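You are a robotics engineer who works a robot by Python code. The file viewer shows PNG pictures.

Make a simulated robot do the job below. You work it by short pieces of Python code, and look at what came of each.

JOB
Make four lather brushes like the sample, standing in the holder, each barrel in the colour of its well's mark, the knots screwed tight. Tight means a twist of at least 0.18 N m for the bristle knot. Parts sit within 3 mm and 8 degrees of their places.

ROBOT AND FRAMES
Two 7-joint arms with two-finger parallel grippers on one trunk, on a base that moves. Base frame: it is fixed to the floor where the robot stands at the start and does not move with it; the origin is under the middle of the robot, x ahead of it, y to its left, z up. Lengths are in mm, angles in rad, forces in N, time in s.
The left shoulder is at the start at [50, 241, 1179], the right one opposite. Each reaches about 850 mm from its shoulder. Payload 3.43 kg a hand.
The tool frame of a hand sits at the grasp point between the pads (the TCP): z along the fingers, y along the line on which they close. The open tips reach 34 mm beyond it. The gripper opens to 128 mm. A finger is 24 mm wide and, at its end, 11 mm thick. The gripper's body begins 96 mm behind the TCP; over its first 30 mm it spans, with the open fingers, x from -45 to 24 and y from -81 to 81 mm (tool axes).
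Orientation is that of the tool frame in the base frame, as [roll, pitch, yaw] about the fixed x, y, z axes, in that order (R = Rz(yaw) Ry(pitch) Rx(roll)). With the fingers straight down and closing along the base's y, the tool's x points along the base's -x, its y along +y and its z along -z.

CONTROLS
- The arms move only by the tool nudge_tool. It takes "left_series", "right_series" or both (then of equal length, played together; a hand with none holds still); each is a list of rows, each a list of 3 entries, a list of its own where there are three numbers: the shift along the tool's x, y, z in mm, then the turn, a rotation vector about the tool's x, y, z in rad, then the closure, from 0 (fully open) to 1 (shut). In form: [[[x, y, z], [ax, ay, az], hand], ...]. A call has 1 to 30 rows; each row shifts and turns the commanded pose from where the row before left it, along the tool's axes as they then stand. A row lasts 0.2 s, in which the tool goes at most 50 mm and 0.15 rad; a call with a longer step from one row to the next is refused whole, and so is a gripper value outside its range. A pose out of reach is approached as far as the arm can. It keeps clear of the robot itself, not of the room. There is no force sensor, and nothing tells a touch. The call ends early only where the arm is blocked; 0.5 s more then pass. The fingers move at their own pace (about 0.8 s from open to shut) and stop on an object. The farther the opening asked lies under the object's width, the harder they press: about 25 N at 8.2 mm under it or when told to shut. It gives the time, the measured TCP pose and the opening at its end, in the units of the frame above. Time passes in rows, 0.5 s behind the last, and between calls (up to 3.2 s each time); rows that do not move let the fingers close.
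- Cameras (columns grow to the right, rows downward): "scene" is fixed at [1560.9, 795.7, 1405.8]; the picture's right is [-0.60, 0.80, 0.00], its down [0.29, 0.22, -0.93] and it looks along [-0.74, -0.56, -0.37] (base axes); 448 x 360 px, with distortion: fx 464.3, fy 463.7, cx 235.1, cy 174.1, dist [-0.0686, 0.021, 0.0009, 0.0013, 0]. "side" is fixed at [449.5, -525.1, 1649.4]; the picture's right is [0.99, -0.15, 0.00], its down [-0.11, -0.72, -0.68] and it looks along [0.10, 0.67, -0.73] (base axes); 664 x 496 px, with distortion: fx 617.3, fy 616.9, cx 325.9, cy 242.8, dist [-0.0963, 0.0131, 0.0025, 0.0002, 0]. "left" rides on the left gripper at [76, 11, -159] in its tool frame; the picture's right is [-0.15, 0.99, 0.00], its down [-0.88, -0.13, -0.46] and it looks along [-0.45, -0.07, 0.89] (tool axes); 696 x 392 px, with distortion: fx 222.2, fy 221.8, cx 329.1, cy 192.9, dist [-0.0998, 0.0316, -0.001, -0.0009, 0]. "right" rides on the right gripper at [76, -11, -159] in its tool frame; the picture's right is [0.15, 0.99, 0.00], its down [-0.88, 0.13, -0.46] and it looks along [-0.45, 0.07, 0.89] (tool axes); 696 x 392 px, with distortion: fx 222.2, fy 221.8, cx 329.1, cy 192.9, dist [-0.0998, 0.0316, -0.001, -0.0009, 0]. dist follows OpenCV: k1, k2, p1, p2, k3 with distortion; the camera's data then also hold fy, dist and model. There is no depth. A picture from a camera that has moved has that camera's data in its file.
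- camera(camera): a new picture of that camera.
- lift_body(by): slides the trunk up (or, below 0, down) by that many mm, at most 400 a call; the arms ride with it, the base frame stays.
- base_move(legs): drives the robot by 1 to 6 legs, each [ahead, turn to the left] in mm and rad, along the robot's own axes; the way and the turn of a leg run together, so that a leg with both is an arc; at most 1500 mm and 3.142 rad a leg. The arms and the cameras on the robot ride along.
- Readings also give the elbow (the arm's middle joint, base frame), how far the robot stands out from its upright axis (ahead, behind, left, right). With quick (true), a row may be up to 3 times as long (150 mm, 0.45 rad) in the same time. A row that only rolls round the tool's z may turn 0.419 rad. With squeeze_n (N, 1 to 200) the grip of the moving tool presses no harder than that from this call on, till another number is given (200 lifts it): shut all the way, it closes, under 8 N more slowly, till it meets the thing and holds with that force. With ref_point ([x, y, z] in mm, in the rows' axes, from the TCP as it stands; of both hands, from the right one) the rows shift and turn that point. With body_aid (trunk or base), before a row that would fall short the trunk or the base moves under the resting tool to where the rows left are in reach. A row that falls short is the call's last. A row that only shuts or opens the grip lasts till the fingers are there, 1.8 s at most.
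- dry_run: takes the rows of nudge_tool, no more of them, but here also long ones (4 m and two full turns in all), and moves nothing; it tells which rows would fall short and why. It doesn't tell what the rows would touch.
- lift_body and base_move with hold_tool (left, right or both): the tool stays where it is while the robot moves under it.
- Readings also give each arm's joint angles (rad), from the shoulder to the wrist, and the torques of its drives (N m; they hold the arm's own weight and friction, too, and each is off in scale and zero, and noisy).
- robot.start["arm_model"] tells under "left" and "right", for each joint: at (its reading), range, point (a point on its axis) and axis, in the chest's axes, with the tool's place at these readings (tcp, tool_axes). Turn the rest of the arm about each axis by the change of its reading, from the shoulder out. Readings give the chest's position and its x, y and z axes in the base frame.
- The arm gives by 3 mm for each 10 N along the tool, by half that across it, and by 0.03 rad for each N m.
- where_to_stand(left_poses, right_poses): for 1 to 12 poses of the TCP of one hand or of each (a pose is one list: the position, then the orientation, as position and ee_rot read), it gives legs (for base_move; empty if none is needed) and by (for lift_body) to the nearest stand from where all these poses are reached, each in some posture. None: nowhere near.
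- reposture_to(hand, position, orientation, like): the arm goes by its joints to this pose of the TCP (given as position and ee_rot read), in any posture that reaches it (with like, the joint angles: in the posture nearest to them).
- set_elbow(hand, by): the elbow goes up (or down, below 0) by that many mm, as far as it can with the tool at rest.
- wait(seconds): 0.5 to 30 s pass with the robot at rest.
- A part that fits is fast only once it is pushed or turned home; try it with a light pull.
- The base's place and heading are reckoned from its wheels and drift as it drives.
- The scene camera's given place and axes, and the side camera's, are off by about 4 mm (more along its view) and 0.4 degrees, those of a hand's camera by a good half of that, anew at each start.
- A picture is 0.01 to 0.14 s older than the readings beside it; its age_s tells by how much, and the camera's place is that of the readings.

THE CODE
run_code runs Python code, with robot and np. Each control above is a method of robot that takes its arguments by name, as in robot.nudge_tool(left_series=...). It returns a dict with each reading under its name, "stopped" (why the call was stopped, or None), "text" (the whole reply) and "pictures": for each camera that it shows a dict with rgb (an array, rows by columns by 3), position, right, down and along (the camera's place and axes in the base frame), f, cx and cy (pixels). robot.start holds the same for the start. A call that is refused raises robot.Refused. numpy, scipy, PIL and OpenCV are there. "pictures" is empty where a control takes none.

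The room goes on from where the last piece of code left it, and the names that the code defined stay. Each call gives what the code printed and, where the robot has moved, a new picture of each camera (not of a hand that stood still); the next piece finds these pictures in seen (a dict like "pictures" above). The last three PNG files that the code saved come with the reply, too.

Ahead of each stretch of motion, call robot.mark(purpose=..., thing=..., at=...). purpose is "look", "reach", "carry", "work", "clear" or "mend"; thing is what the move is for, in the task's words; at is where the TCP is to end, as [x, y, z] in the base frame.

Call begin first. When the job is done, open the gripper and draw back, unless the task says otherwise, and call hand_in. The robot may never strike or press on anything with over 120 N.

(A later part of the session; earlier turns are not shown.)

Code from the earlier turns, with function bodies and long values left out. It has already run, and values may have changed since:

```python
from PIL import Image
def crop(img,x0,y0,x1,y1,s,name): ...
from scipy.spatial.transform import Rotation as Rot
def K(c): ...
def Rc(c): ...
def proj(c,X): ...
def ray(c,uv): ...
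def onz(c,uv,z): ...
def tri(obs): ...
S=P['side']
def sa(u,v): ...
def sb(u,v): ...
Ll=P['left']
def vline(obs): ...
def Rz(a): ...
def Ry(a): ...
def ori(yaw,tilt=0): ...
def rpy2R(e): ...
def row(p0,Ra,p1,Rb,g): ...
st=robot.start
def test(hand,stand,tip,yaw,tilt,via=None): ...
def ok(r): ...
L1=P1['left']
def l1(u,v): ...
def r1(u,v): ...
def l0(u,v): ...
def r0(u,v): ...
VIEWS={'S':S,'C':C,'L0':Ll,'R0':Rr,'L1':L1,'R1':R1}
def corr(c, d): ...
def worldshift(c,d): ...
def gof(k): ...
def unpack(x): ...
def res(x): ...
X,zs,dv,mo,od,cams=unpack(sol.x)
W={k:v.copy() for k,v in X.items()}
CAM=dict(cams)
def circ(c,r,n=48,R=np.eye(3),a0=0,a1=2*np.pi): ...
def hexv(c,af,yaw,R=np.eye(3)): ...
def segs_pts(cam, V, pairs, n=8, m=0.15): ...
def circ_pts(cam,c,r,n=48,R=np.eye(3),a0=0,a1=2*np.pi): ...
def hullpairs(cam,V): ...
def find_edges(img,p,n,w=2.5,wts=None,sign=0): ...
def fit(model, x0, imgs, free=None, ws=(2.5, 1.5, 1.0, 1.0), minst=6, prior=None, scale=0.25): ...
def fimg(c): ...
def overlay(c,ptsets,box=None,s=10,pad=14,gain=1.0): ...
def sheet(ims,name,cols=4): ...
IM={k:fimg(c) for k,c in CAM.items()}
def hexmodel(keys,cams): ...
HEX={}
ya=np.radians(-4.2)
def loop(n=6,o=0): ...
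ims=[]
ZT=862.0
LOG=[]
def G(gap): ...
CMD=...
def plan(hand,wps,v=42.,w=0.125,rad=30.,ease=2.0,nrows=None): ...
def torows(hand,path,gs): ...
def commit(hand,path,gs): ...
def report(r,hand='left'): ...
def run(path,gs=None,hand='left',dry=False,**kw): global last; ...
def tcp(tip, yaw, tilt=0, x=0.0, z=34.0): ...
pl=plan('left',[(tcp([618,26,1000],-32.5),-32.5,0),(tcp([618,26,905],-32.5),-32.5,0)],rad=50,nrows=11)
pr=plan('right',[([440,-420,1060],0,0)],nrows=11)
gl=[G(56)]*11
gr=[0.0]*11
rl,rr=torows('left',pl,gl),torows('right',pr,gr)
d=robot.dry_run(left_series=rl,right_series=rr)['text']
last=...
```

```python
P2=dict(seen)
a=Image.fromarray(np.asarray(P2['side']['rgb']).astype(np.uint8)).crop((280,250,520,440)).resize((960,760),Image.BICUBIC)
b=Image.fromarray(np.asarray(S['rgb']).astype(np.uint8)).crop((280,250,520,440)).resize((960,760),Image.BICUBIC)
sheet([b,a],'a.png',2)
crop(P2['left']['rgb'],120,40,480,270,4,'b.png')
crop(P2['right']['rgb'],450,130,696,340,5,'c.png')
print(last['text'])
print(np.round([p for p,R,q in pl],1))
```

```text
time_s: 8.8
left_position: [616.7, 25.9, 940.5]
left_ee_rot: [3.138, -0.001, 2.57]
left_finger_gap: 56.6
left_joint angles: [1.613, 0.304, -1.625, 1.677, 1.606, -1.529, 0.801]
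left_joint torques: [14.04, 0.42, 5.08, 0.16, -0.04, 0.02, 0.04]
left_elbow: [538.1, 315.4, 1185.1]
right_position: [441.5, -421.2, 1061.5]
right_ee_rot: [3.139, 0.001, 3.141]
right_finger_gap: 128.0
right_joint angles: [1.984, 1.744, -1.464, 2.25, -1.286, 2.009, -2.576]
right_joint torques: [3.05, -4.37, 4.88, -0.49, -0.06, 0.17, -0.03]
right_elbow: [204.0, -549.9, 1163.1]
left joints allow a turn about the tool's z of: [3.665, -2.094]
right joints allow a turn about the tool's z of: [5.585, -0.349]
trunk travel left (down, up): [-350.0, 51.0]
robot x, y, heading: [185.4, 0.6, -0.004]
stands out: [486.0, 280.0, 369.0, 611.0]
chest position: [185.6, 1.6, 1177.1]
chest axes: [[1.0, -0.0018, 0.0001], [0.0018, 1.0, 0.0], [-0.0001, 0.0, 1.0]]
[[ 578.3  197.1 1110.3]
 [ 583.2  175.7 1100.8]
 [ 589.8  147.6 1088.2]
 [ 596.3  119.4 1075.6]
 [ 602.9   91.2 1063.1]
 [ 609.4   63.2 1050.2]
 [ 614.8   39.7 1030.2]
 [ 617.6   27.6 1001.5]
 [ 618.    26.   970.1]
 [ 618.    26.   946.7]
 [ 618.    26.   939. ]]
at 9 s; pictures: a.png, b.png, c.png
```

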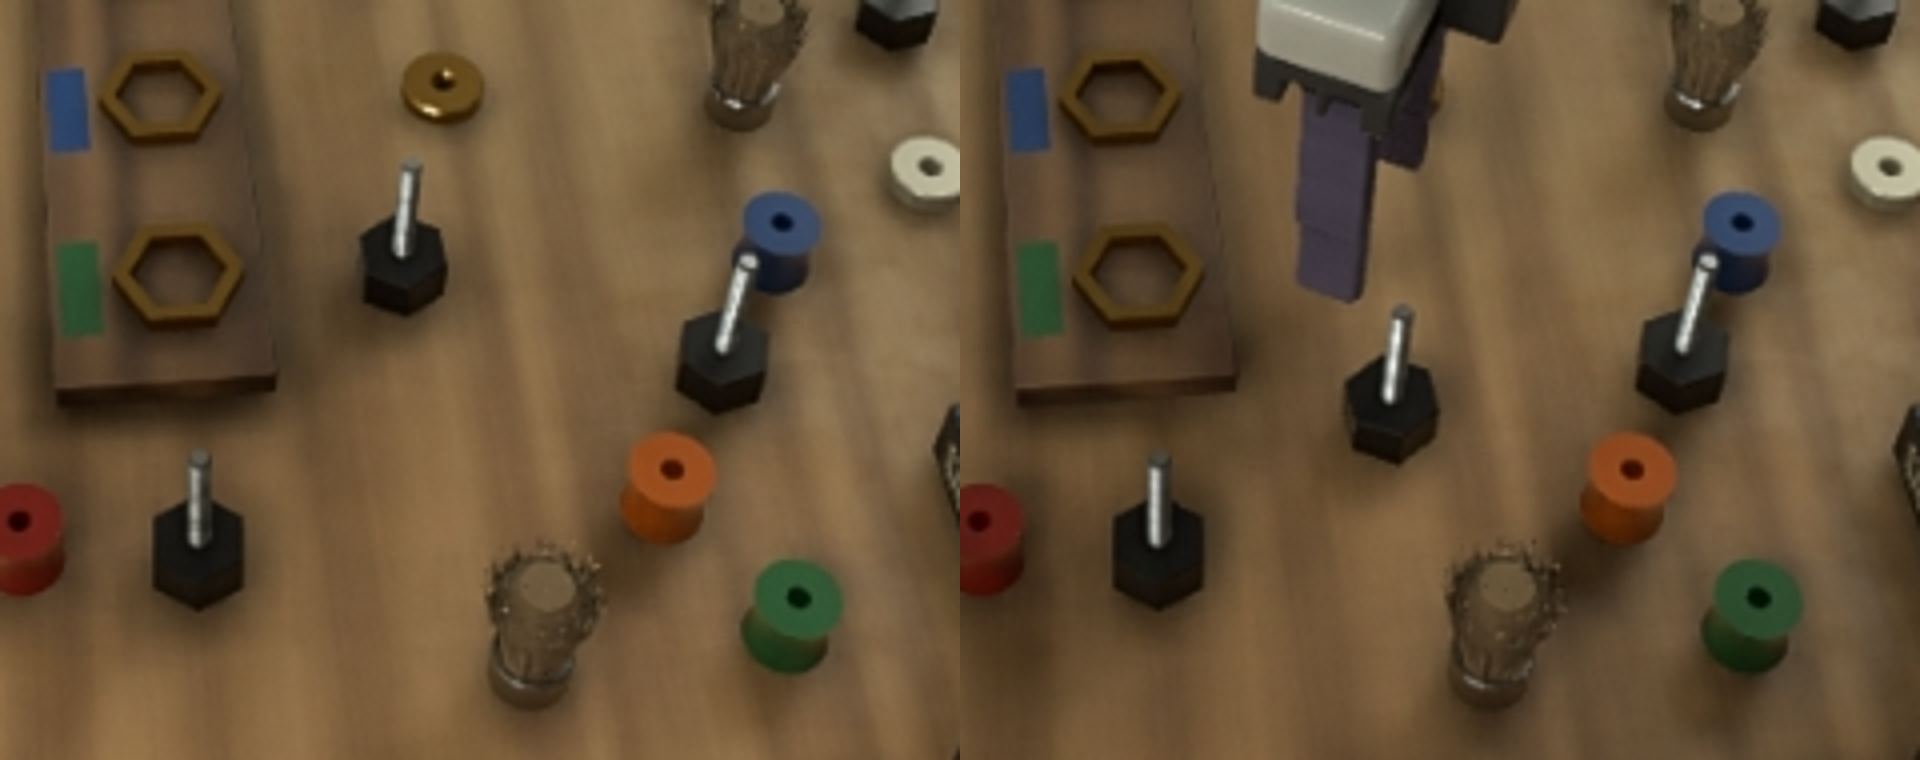

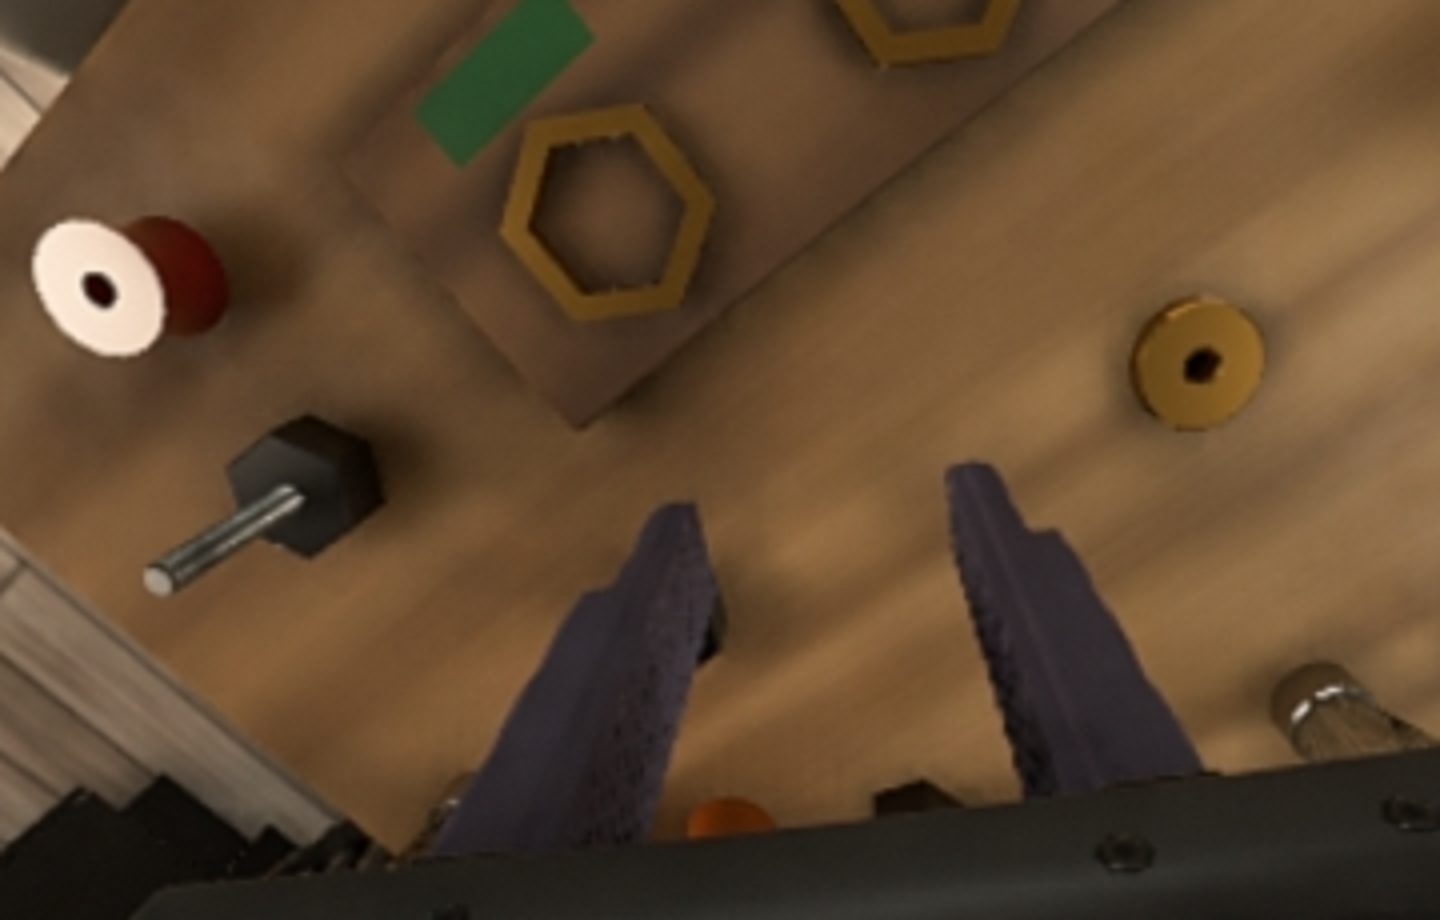

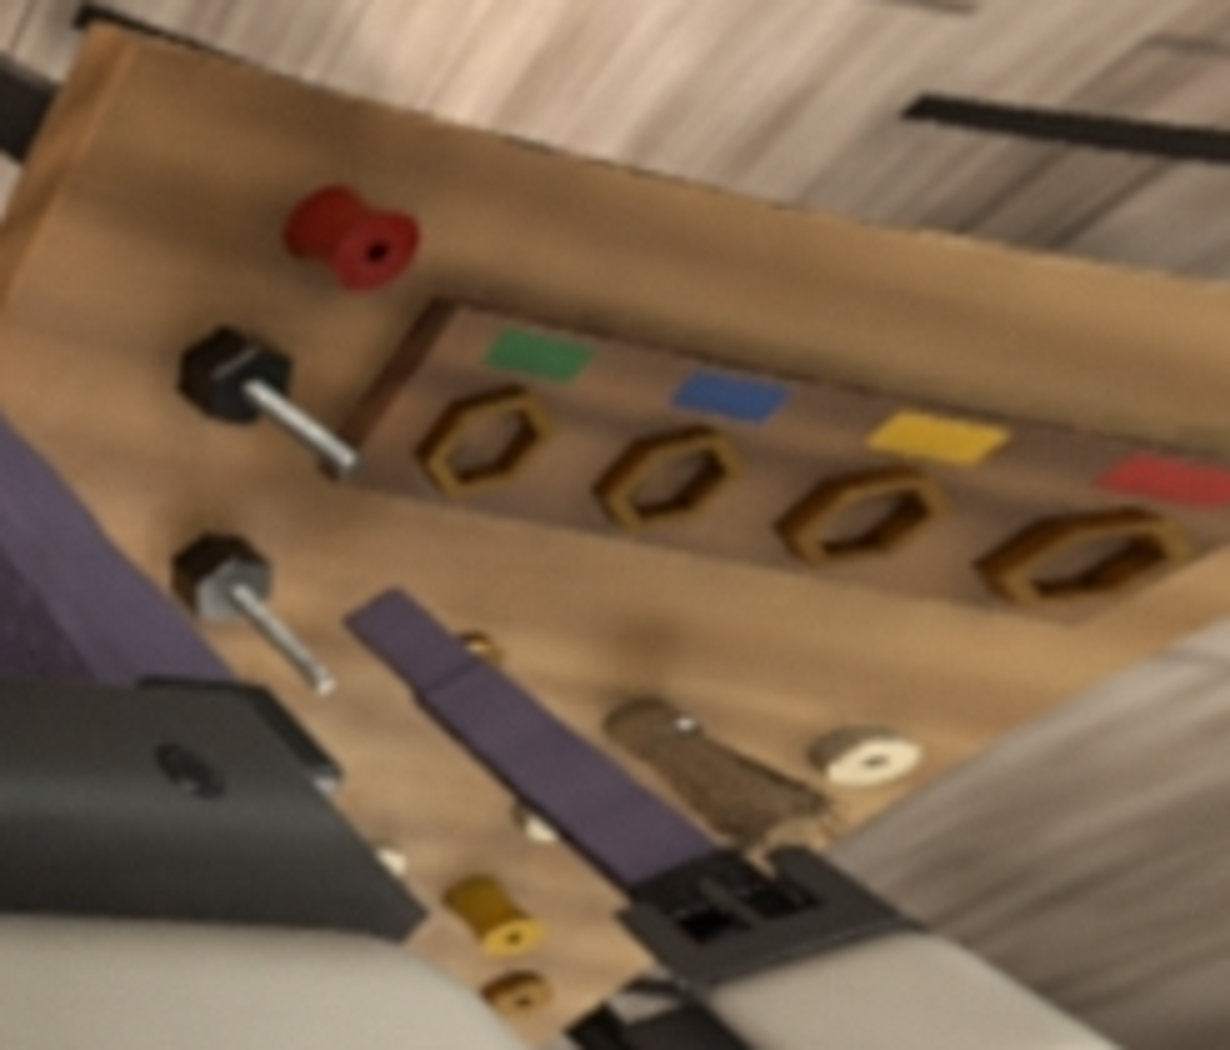

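```python
MO={'L':mo[0].copy(),'R':mo[1].copy()}
CAM['L2']=corr(P2['left'],MO['L']);CAM['R2']=corr(P2['right'],MO['R'])
VIEWS['L2']=P2['left'];VIEWS['R2']=P2['right']
def withimg(cam,pic):
    o=dict(cam);o['rgb']=pic['rgb'];return o
CAM['S2']=withimg(CAM['S'],P2['side']);CAM['C2']=withimg(CAM['C'],P2['scene'])
for k in ('L2','R2','S2','C2'): IM[k]=fimg(CAM[k])
Xn,e=tri([(CAM['S2'],(280+(1401-960)/4-.5,250+313/4-.5)),(CAM['R2'],(450+325/5-.5,130+684/5-.5))]);print(Xn,e)
ims=[]
best=None
for y0 in (0,20,40):
    x,inf=fit(hexmodel(['S2','C2'],CAM),[Xn[0],Xn[1],np.radians(y0),30.3,20,ZT],IM,free=[0,1,2])
    print(x[:2],np.degrees(x[2])%60,inf['rms'])
    if best is None or inf['rms']<best[1]['rms']: best=(x,inf)
x,inf=best;HEX['rod2']=x
for key,p,n,o in hexmodel(['S2','C2','R2','L2'],CAM)(x,x): ims.append(overlay(CAM[key],[(p,'red')],s=10,pad=8))
sheet(ims,'a.png')
# overlay of the map in L2
c=CAM['L2'];sets=[]
for k in ('wgreen','wblue'):
    sets+=[(segs_pts(c,hexv(W[k],32,ya),loop(),4,0)[0],'red'),(segs_pts(c,hexv(W[k],44,ya),loop(),4,0)[0],'cyan')]
def rectv(c0,a,b,yaw): return np.array(c0)+np.array([[-a,-b,0],[a,-b,0],[a,b,0],[-a,b,0]])/2@Rz(yaw).T
sets.append((segs_pts(c,rectv(W['mgreen'],16,44,ya),loop(4),4,0)[0],'red'))
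for k,r_ in dict(red=15,brass3=16.5,white2=16,white3=16,yellow=15,brass2=16.5,brass1=16.5).items(): sets+=[(proj(c,circ(W[k],r_,24)),'red'),(proj(c,circ(W[k],4.5,12)),'cyan')]
for sy in (-1,1):
    Rt=rpy2R(last['left_ee_rot']);pt=P2['left']['position']-Rt@np.array([76,11,-159])
    V=np.array([[12,sy*28.3,34],[-12,sy*28.3,34],[12,sy*39.3,34],[12,sy*28.3,-20],[-12,sy*28.3,-20]])@Rt.T+pt
    sets.append((segs_pts(c,V,[(0,1),(0,2),(0,3),(1,4)],8,0)[0],'yellow'))
overlay(c,sets,box=(110,0,400,260),s=5).save('b.png')
overlay(c,sets,box=(390,90,696,260),s=5).save('c.png')
```

```text
[614.0205 -40.14   933.1713] [array([0.26, 0.19]), array([ 0.26, -0.06])]
[614.0824 -41.8118] 46.83115390265639 0.27469888598991554
[614.4864 -40.8882] 31.585930904719284 0.307776043392104
[614.4593 -40.8939] 31.402810268997325 0.2942912363860887
at 9 s; pictures: a.png, b.png, c.png
```

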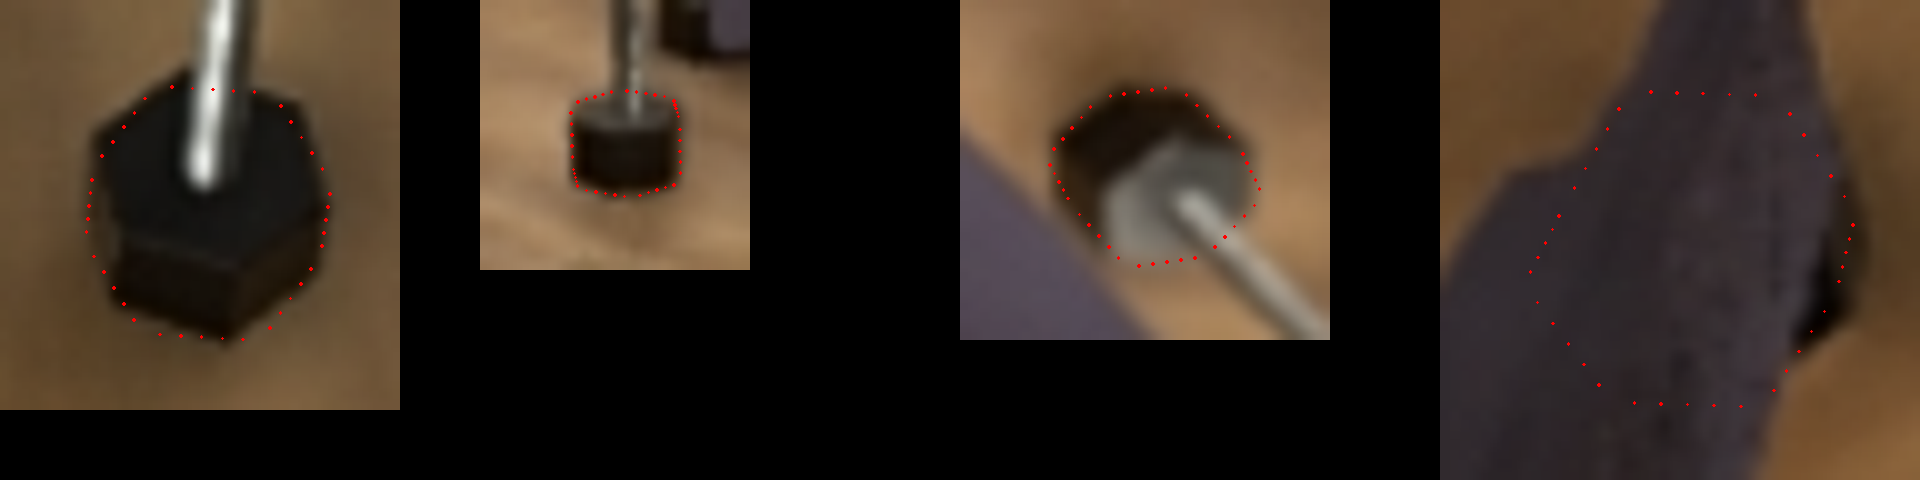

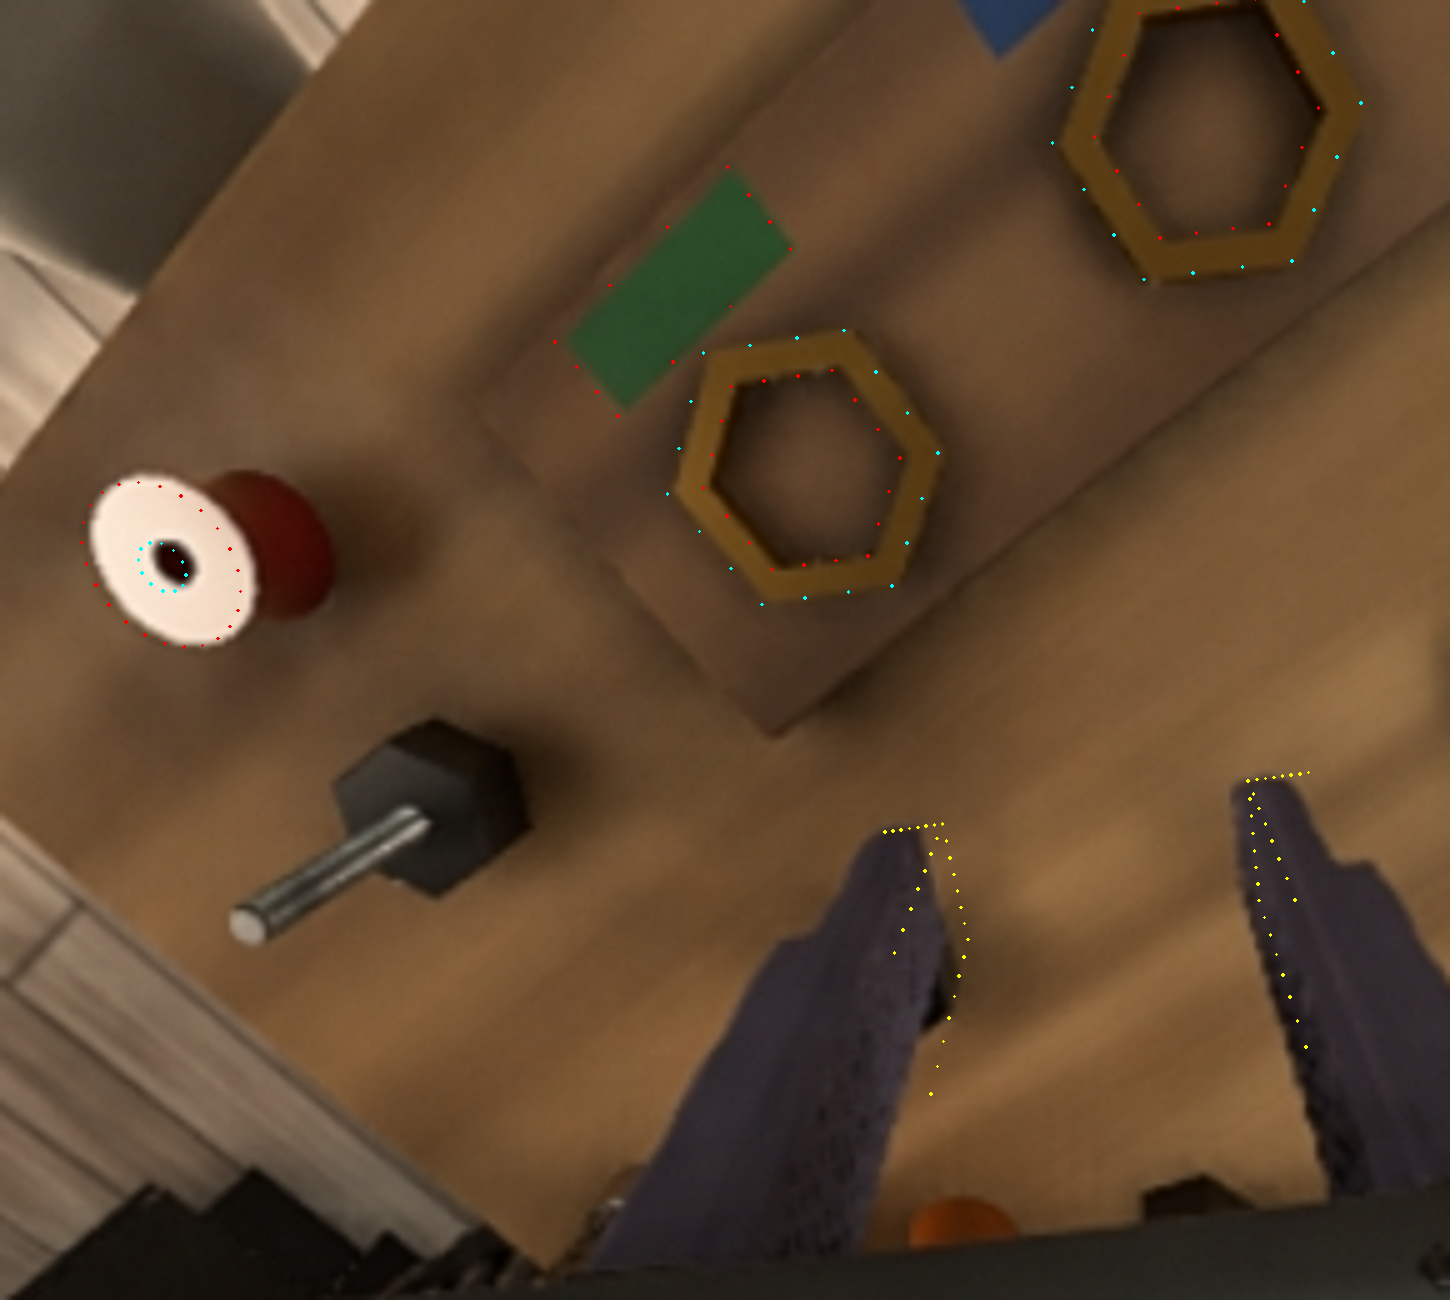

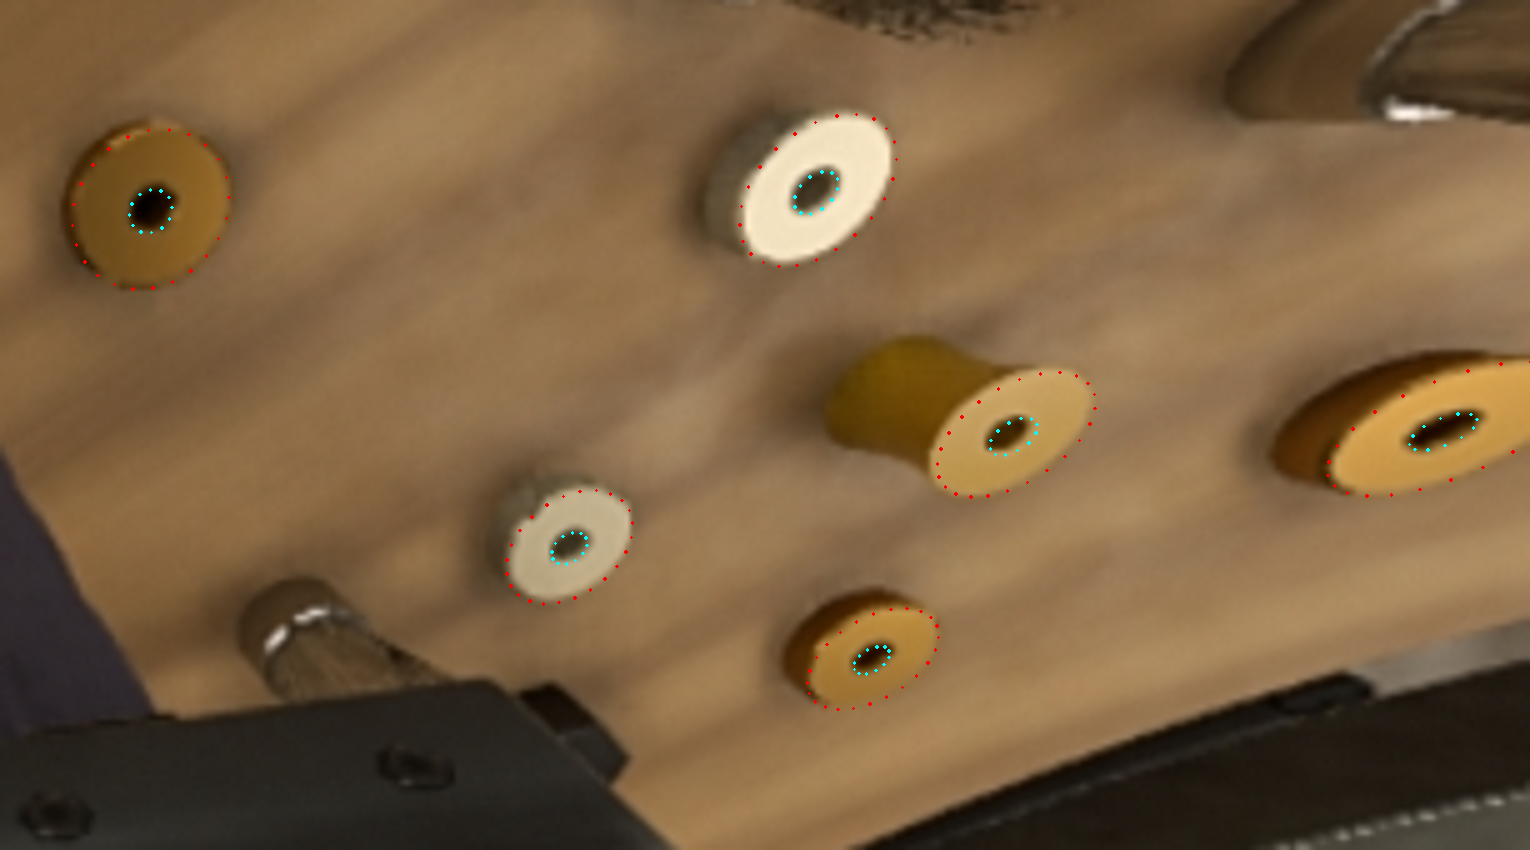

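```python
res_=[]
for y0 in range(0,60,6):
    x,inf=fit(hexmodel(['S2'],CAM),[614.3,-40.3,np.radians(y0),30.3,20.5,ZT],IM,free=[0,1,2],ws=(1.5,1,1))
    res_.append((inf['rms'],x)); print(y0,x[:2],np.degrees(x[2])%60,inf['rms'])
x=min(res_,key=lambda a:a[0])[1];HEX['rod2']=x
sheet([overlay(CAM[key],[(p,'red')],s=10,pad=8) for key,p,n,o in hexmodel(['S2','C2','R2','L2'],CAM)(x,x)],'a.png')
z=np.zeros((1,2))
sheet([overlay(CAM['L1'],[(z,'red')],box=(150,145,280,275),s=7,gain=1.8),overlay(CAM['L1'],[(z,'red')],box=(380,135,510,265),s=7,gain=1.8)],'b.png')
sheet([overlay(CAM['L2'],[(z,'red')],box=(220,145,440,265),s=8,gain=1.8)],'c.png')
```

```text
0 [614.5119 -39.6275] 48.47743289995889 0.6455471471770771
6 [613.7339 -39.8094] 0.37749141373998746 0.5691125178800205
12 [614.6033 -40.6139] 29.030297621591288 0.3016811821278877
18 [614.3351 -40.5753] 30.9093318825793 0.32095641337081443
24 [614.3278 -40.5897] 31.28849199254642 0.3195927924476301
30 [614.317  -40.5959] 31.069943235737647 0.31042221597867325
36 [614.2738 -40.5689] 31.276904118673727 0.29348501455762316
42 [614.2741 -40.5679] 31.627187629034108 0.30960081005066975
48 [614.2025 -40.5866] 33.66247181674128 0.3962840555604589
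54 [614.2069 -40.6229] 36.80350445220421 0.31183399767031234
at 9 s; pictures: a.png, b.png, c.png
```

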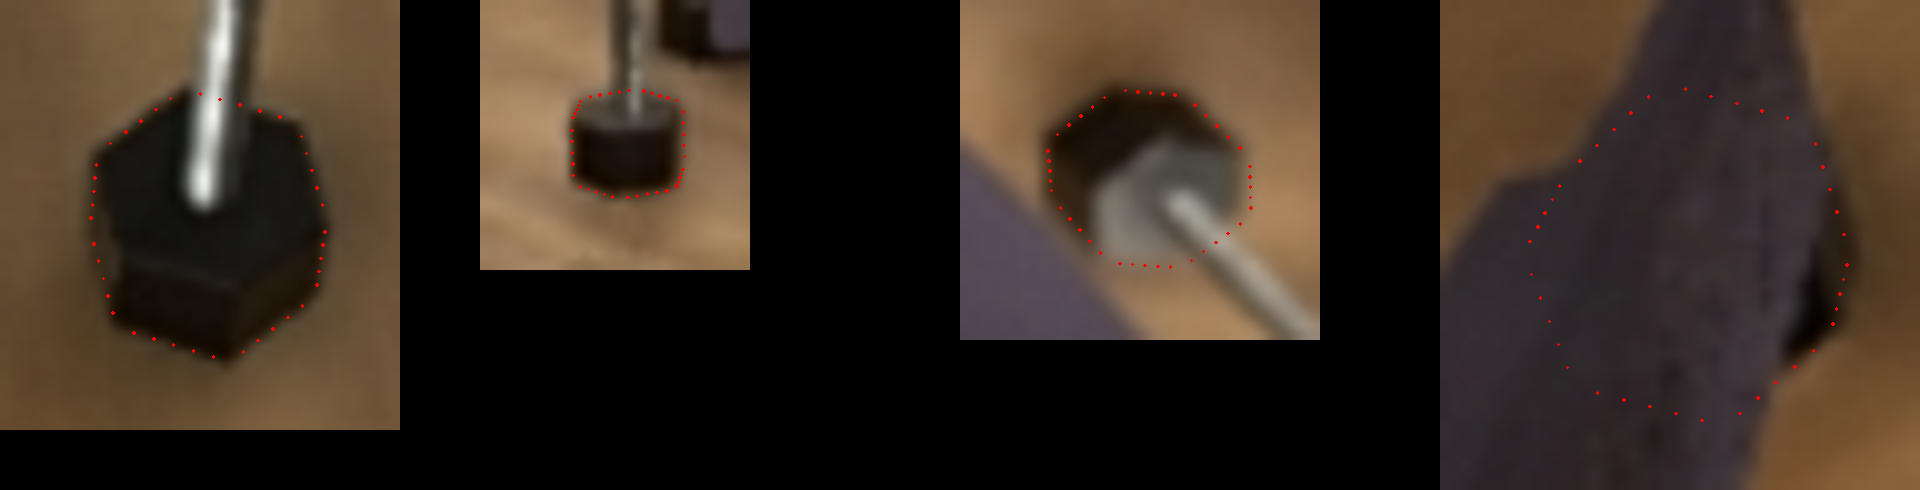

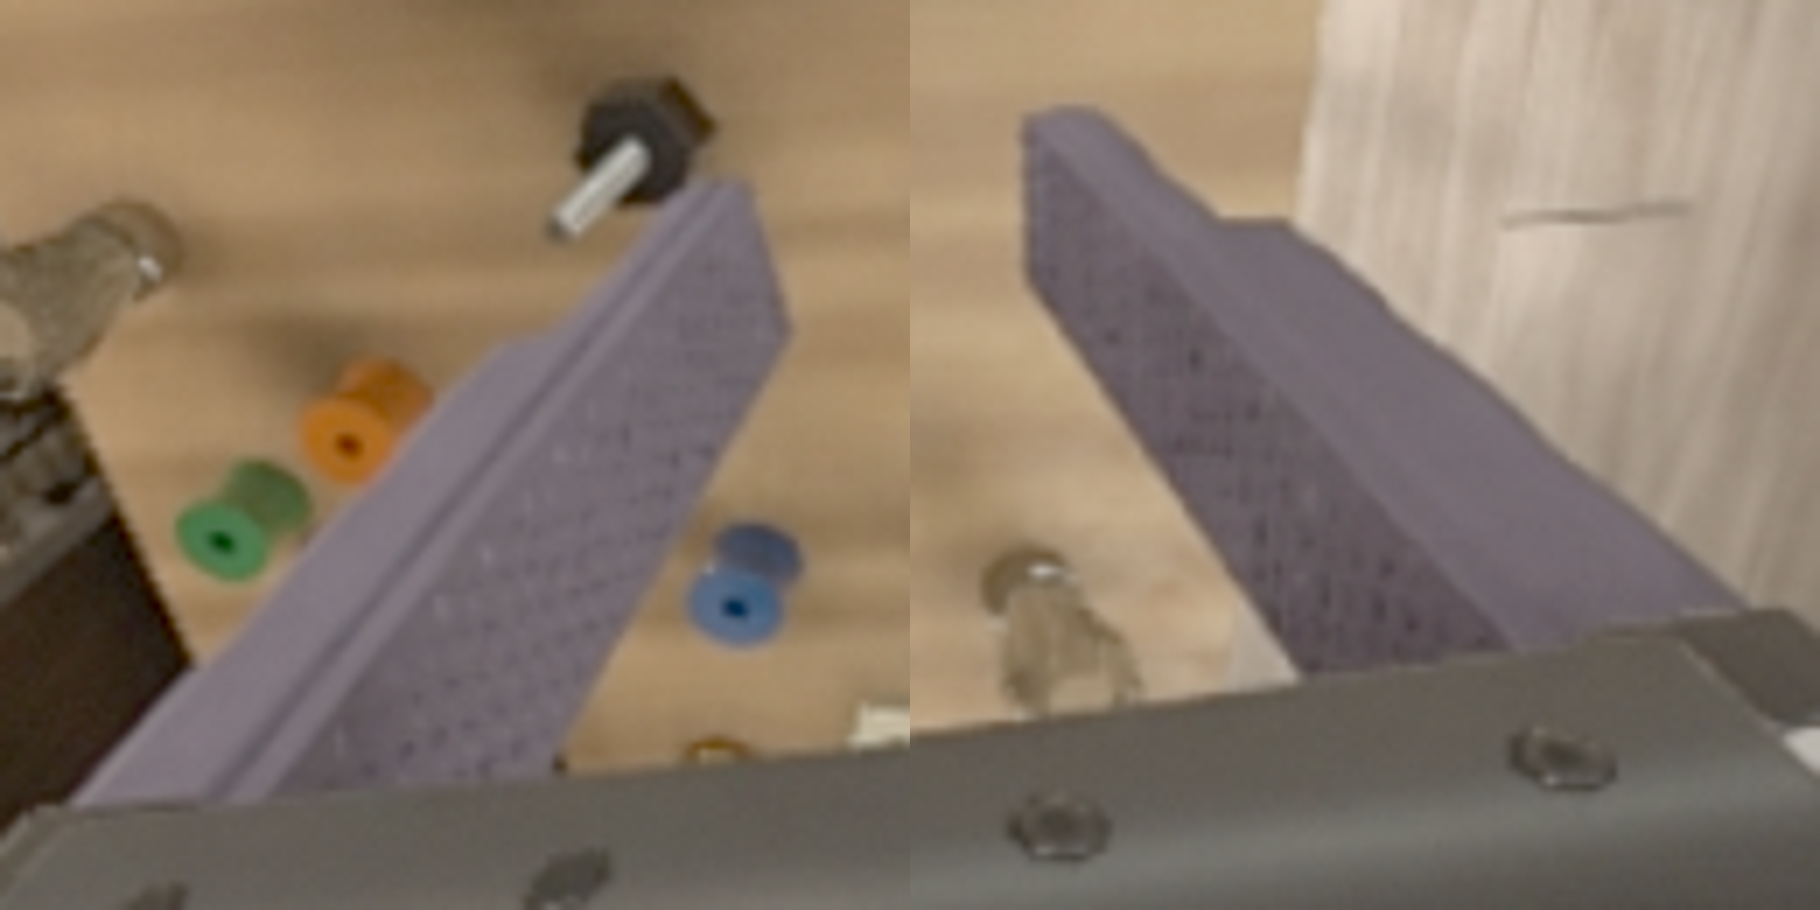

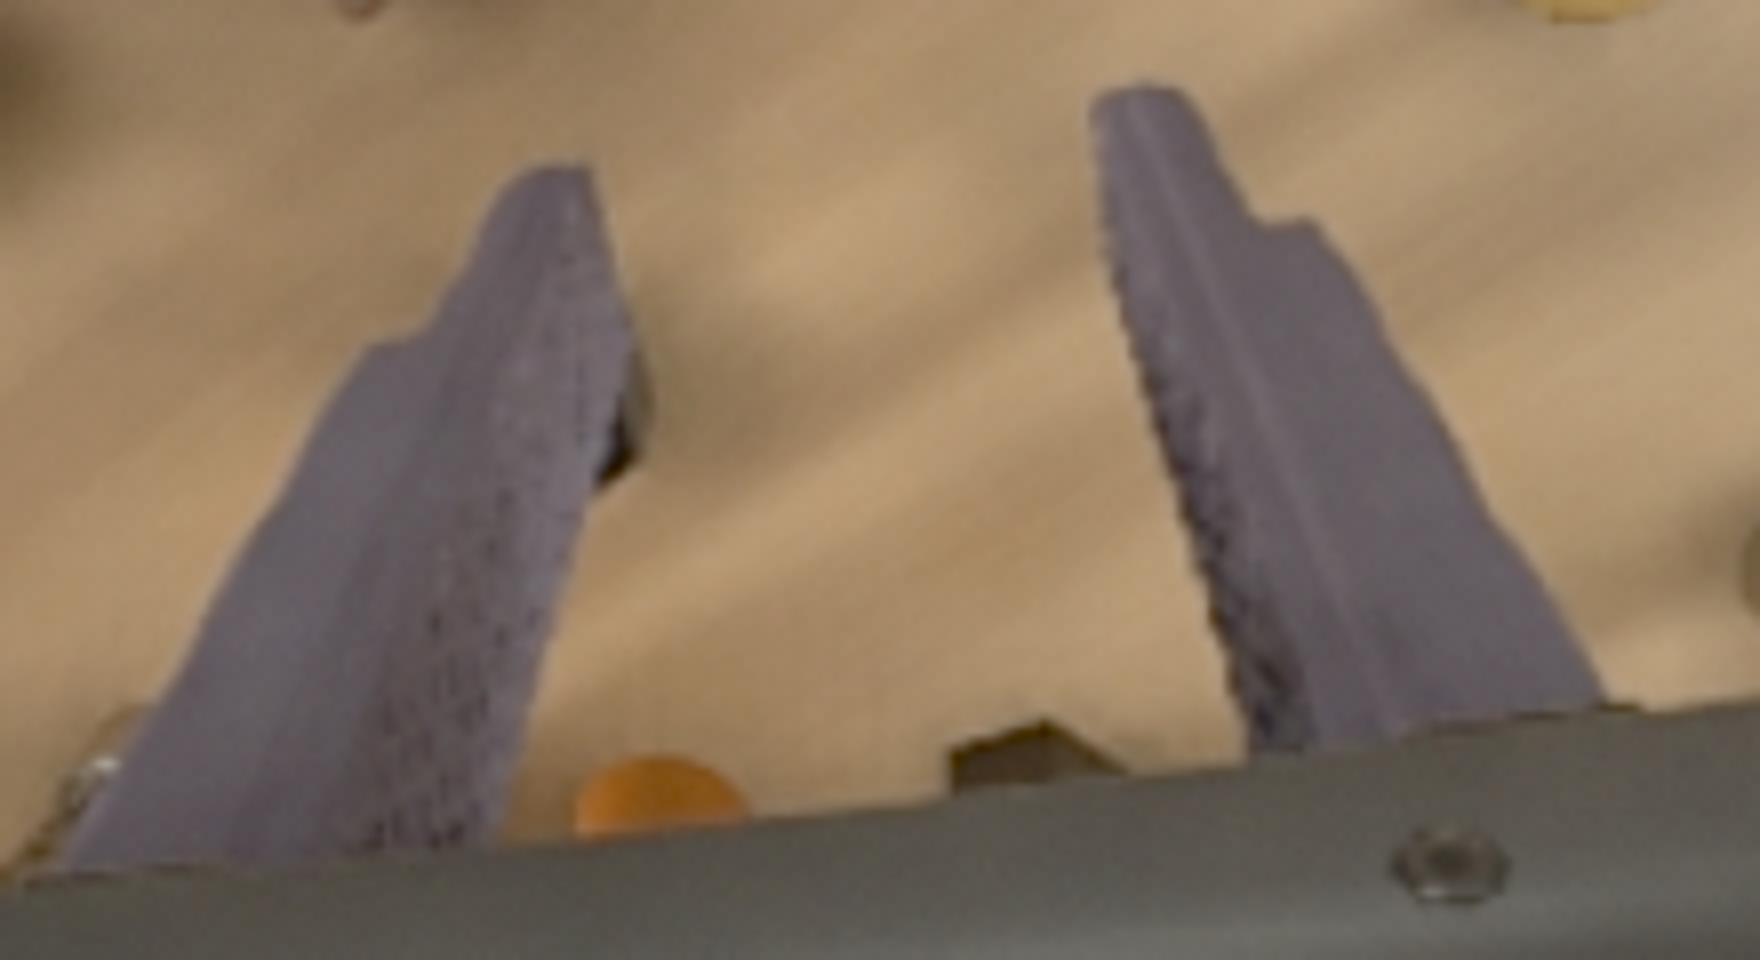

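```python
al=np.array([-0.4503,-0.0665,0.8904]);al/=np.linalg.norm(al);ri=np.cross([0,0,1.],al);ri/=np.linalg.norm(ri);ri*=np.sign(ri[1]);dw=np.cross(al,ri)
print(ri,dw,al)
for pic,e in [(Ll,st['left_ee_rot']),(L1,[-3.139,-0.001,3.141]),(P2['left'],last['left_ee_rot'])]:
    print(Rc(pic)@rpy2R(e))
MN=dict(Ll);MN.update(position=np.array([76.,11.2,-159.]),right=ri,down=dw,along=al)
def mount(m):
    # m: translation in tool axes, rotation vector in tool axes
    Q=Rot.from_rotvec(m[3:6]).as_matrix();o=dict(MN);o['position']=MN['position']+m[:3]
    for k in('right','down','along'):o[k]=Q@MN[k]
    return o
def fingermodel(views):
    def m(x,xr):
        c=mount(x[:6]);out=[]
        for key,gap in views:
            for sy in(-1,1):
                y=sy*(gap/2+x[6])
                V=np.array([[12,y,34],[-x[7],y,34],[-x[7],y,-20],[12,y+sy*8,34]])
                p,n=segs_pts(c,V,[(0,1),(1,2),(0,3)],8,0.2);out.append((key,p,n,dict(wts=[.6,.2,-.8])))
        return out
    return m
FV=[('L1',128),('L2',56.3),('L0',128)]
xm,inf=fit(fingermodel(FV),[0,3,0,0,0,0,0,12],IM,free=[0,1,2,3,4,5,6,7],prior=lambda x:np.r_[x[3:6]/0.003,x[:3]/3,x[6]/1,(x[7]-12)/1]*0.25,minst=3)
print(xm,inf['rms'])
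sheet([overlay(CAM[k],[(p,'yellow')],s=7,pad=8,gain=1.5) for k,p,n,o in inf['M']],'a.png',3)
```

```text
[-0.1461  0.9893 -0.    ] [-0.8808 -0.1301 -0.4552] [-0.4503 -0.0665  0.8904]
[[-0.1465  0.9892 -0.0023]
 [-0.8802 -0.1314 -0.456 ]
 [-0.4513 -0.0648  0.89  ]]
[[-0.1464  0.9892 -0.0005]
 [-0.8807 -0.1305 -0.4554]
 [-0.4506 -0.0662  0.8903]]
[[-0.1472  0.9891  0.0008]
 [-0.8806 -0.1307 -0.4555]
 [-0.4504 -0.0678  0.8902]]
[-0.2333  2.0997  0.2998 -0.0008  0.0003 -0.0026  0.4406 11.493 ] 0.07858548638842414
at 9 s; pictures: a.png
```

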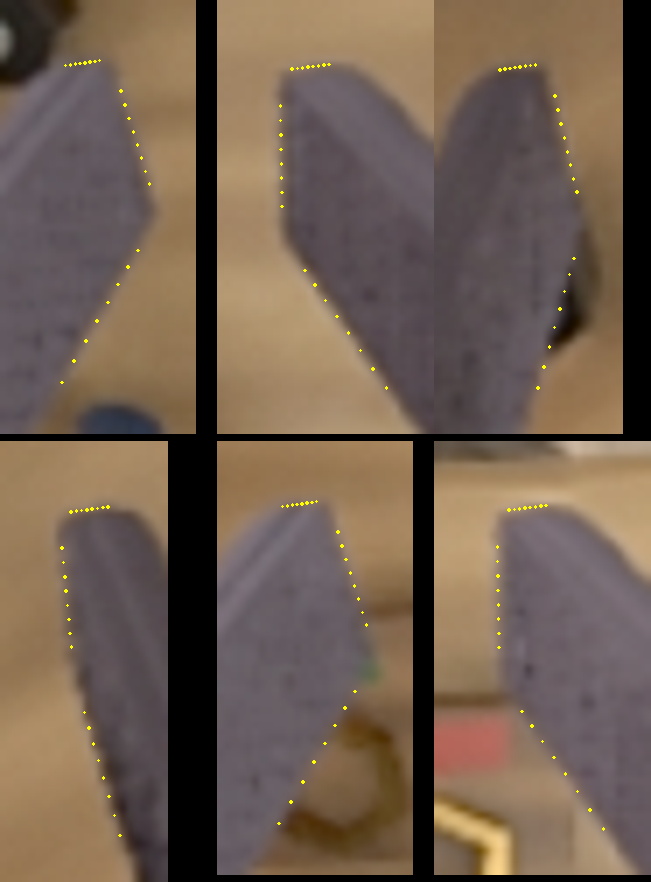

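```python
c=CAM['L2']
def m_mark(x,xr): return [('L2',*segs_pts(c,rectv([x[0],x[1],876],x[2],x[3],x[4]),loop(4),8,0.15),{})]
x,inf=fit(m_mark,[*W['mgreen'][:2],16,43,ya],IM);print('mark',x,np.degrees(x[4]),inf['rms'])
for k in('wgreen','wblue'):
    def m_well(x,xr): return [('L2',*segs_pts(c,hexv([x[0],x[1],882.3],x[2],x[4]),loop(),8,0.15),{}),('L2',*segs_pts(c,hexv([x[0],x[1],882.3],x[3],x[4]),loop(),8,0.15),{})]
    x,inf=fit(m_well,[*W[k][:2],32,44,ya],IM);print(k,x,np.degrees(x[4]),inf['rms'])
for k,r_ in dict(red=15,brass3=16.5,white2=16,white3=16,yellow=15,brass2=16.5).items():
    def m_c(x,xr): return [('L2',*circ_pts(c,[x[0],x[1],W[k][2]],x[2]),{}),('L2',*circ_pts(c,[x[0],x[1],W[k][2]],x[3],24),{})]
    x,inf=fit(m_c,[*W[k][:2],r_,4.2],IM);print(k,x,inf['rms'])
z=np.zeros((1,2))
sheet([overlay(c,[(z,'red')],box=(148,135,228,200),s=12,gain=1.5),overlay(c,[(z,'red')],box=(395,105,445,155),s=16,gain=1.5)],'a.png')
```

```text
mark [493.8737  33.0232  15.6149  43.2364  -0.0744] -4.26361723399142 0.027256212904033343
wgreen [531.1077  29.9892  32.7665  44.0103  -0.0739] -4.232779351931266 0.11471281994489388
wblue [537.8392 119.1559  32.5842  43.6681  -0.0761] -4.359242746072685 0.11519116133769695
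red [459.8952 -70.0696  15.3587   3.9233] 0.12703240888620154
brass3 [654.397  116.9272  15.99     4.5049] 0.28637083554191867
white2 [745.6329 232.0928  15.2623   4.8318] 0.14413563113643732
white3 [794.5812 156.5444  15.4423   4.4291] 0.16423156288316068
yellow [817.2765 238.5186  15.2435   3.9767] 0.13237030612885461
brass2 [888.5306 209.9696  15.8205   4.4763] 0.1767647807012757
at 9 s; pictures: a.png
```

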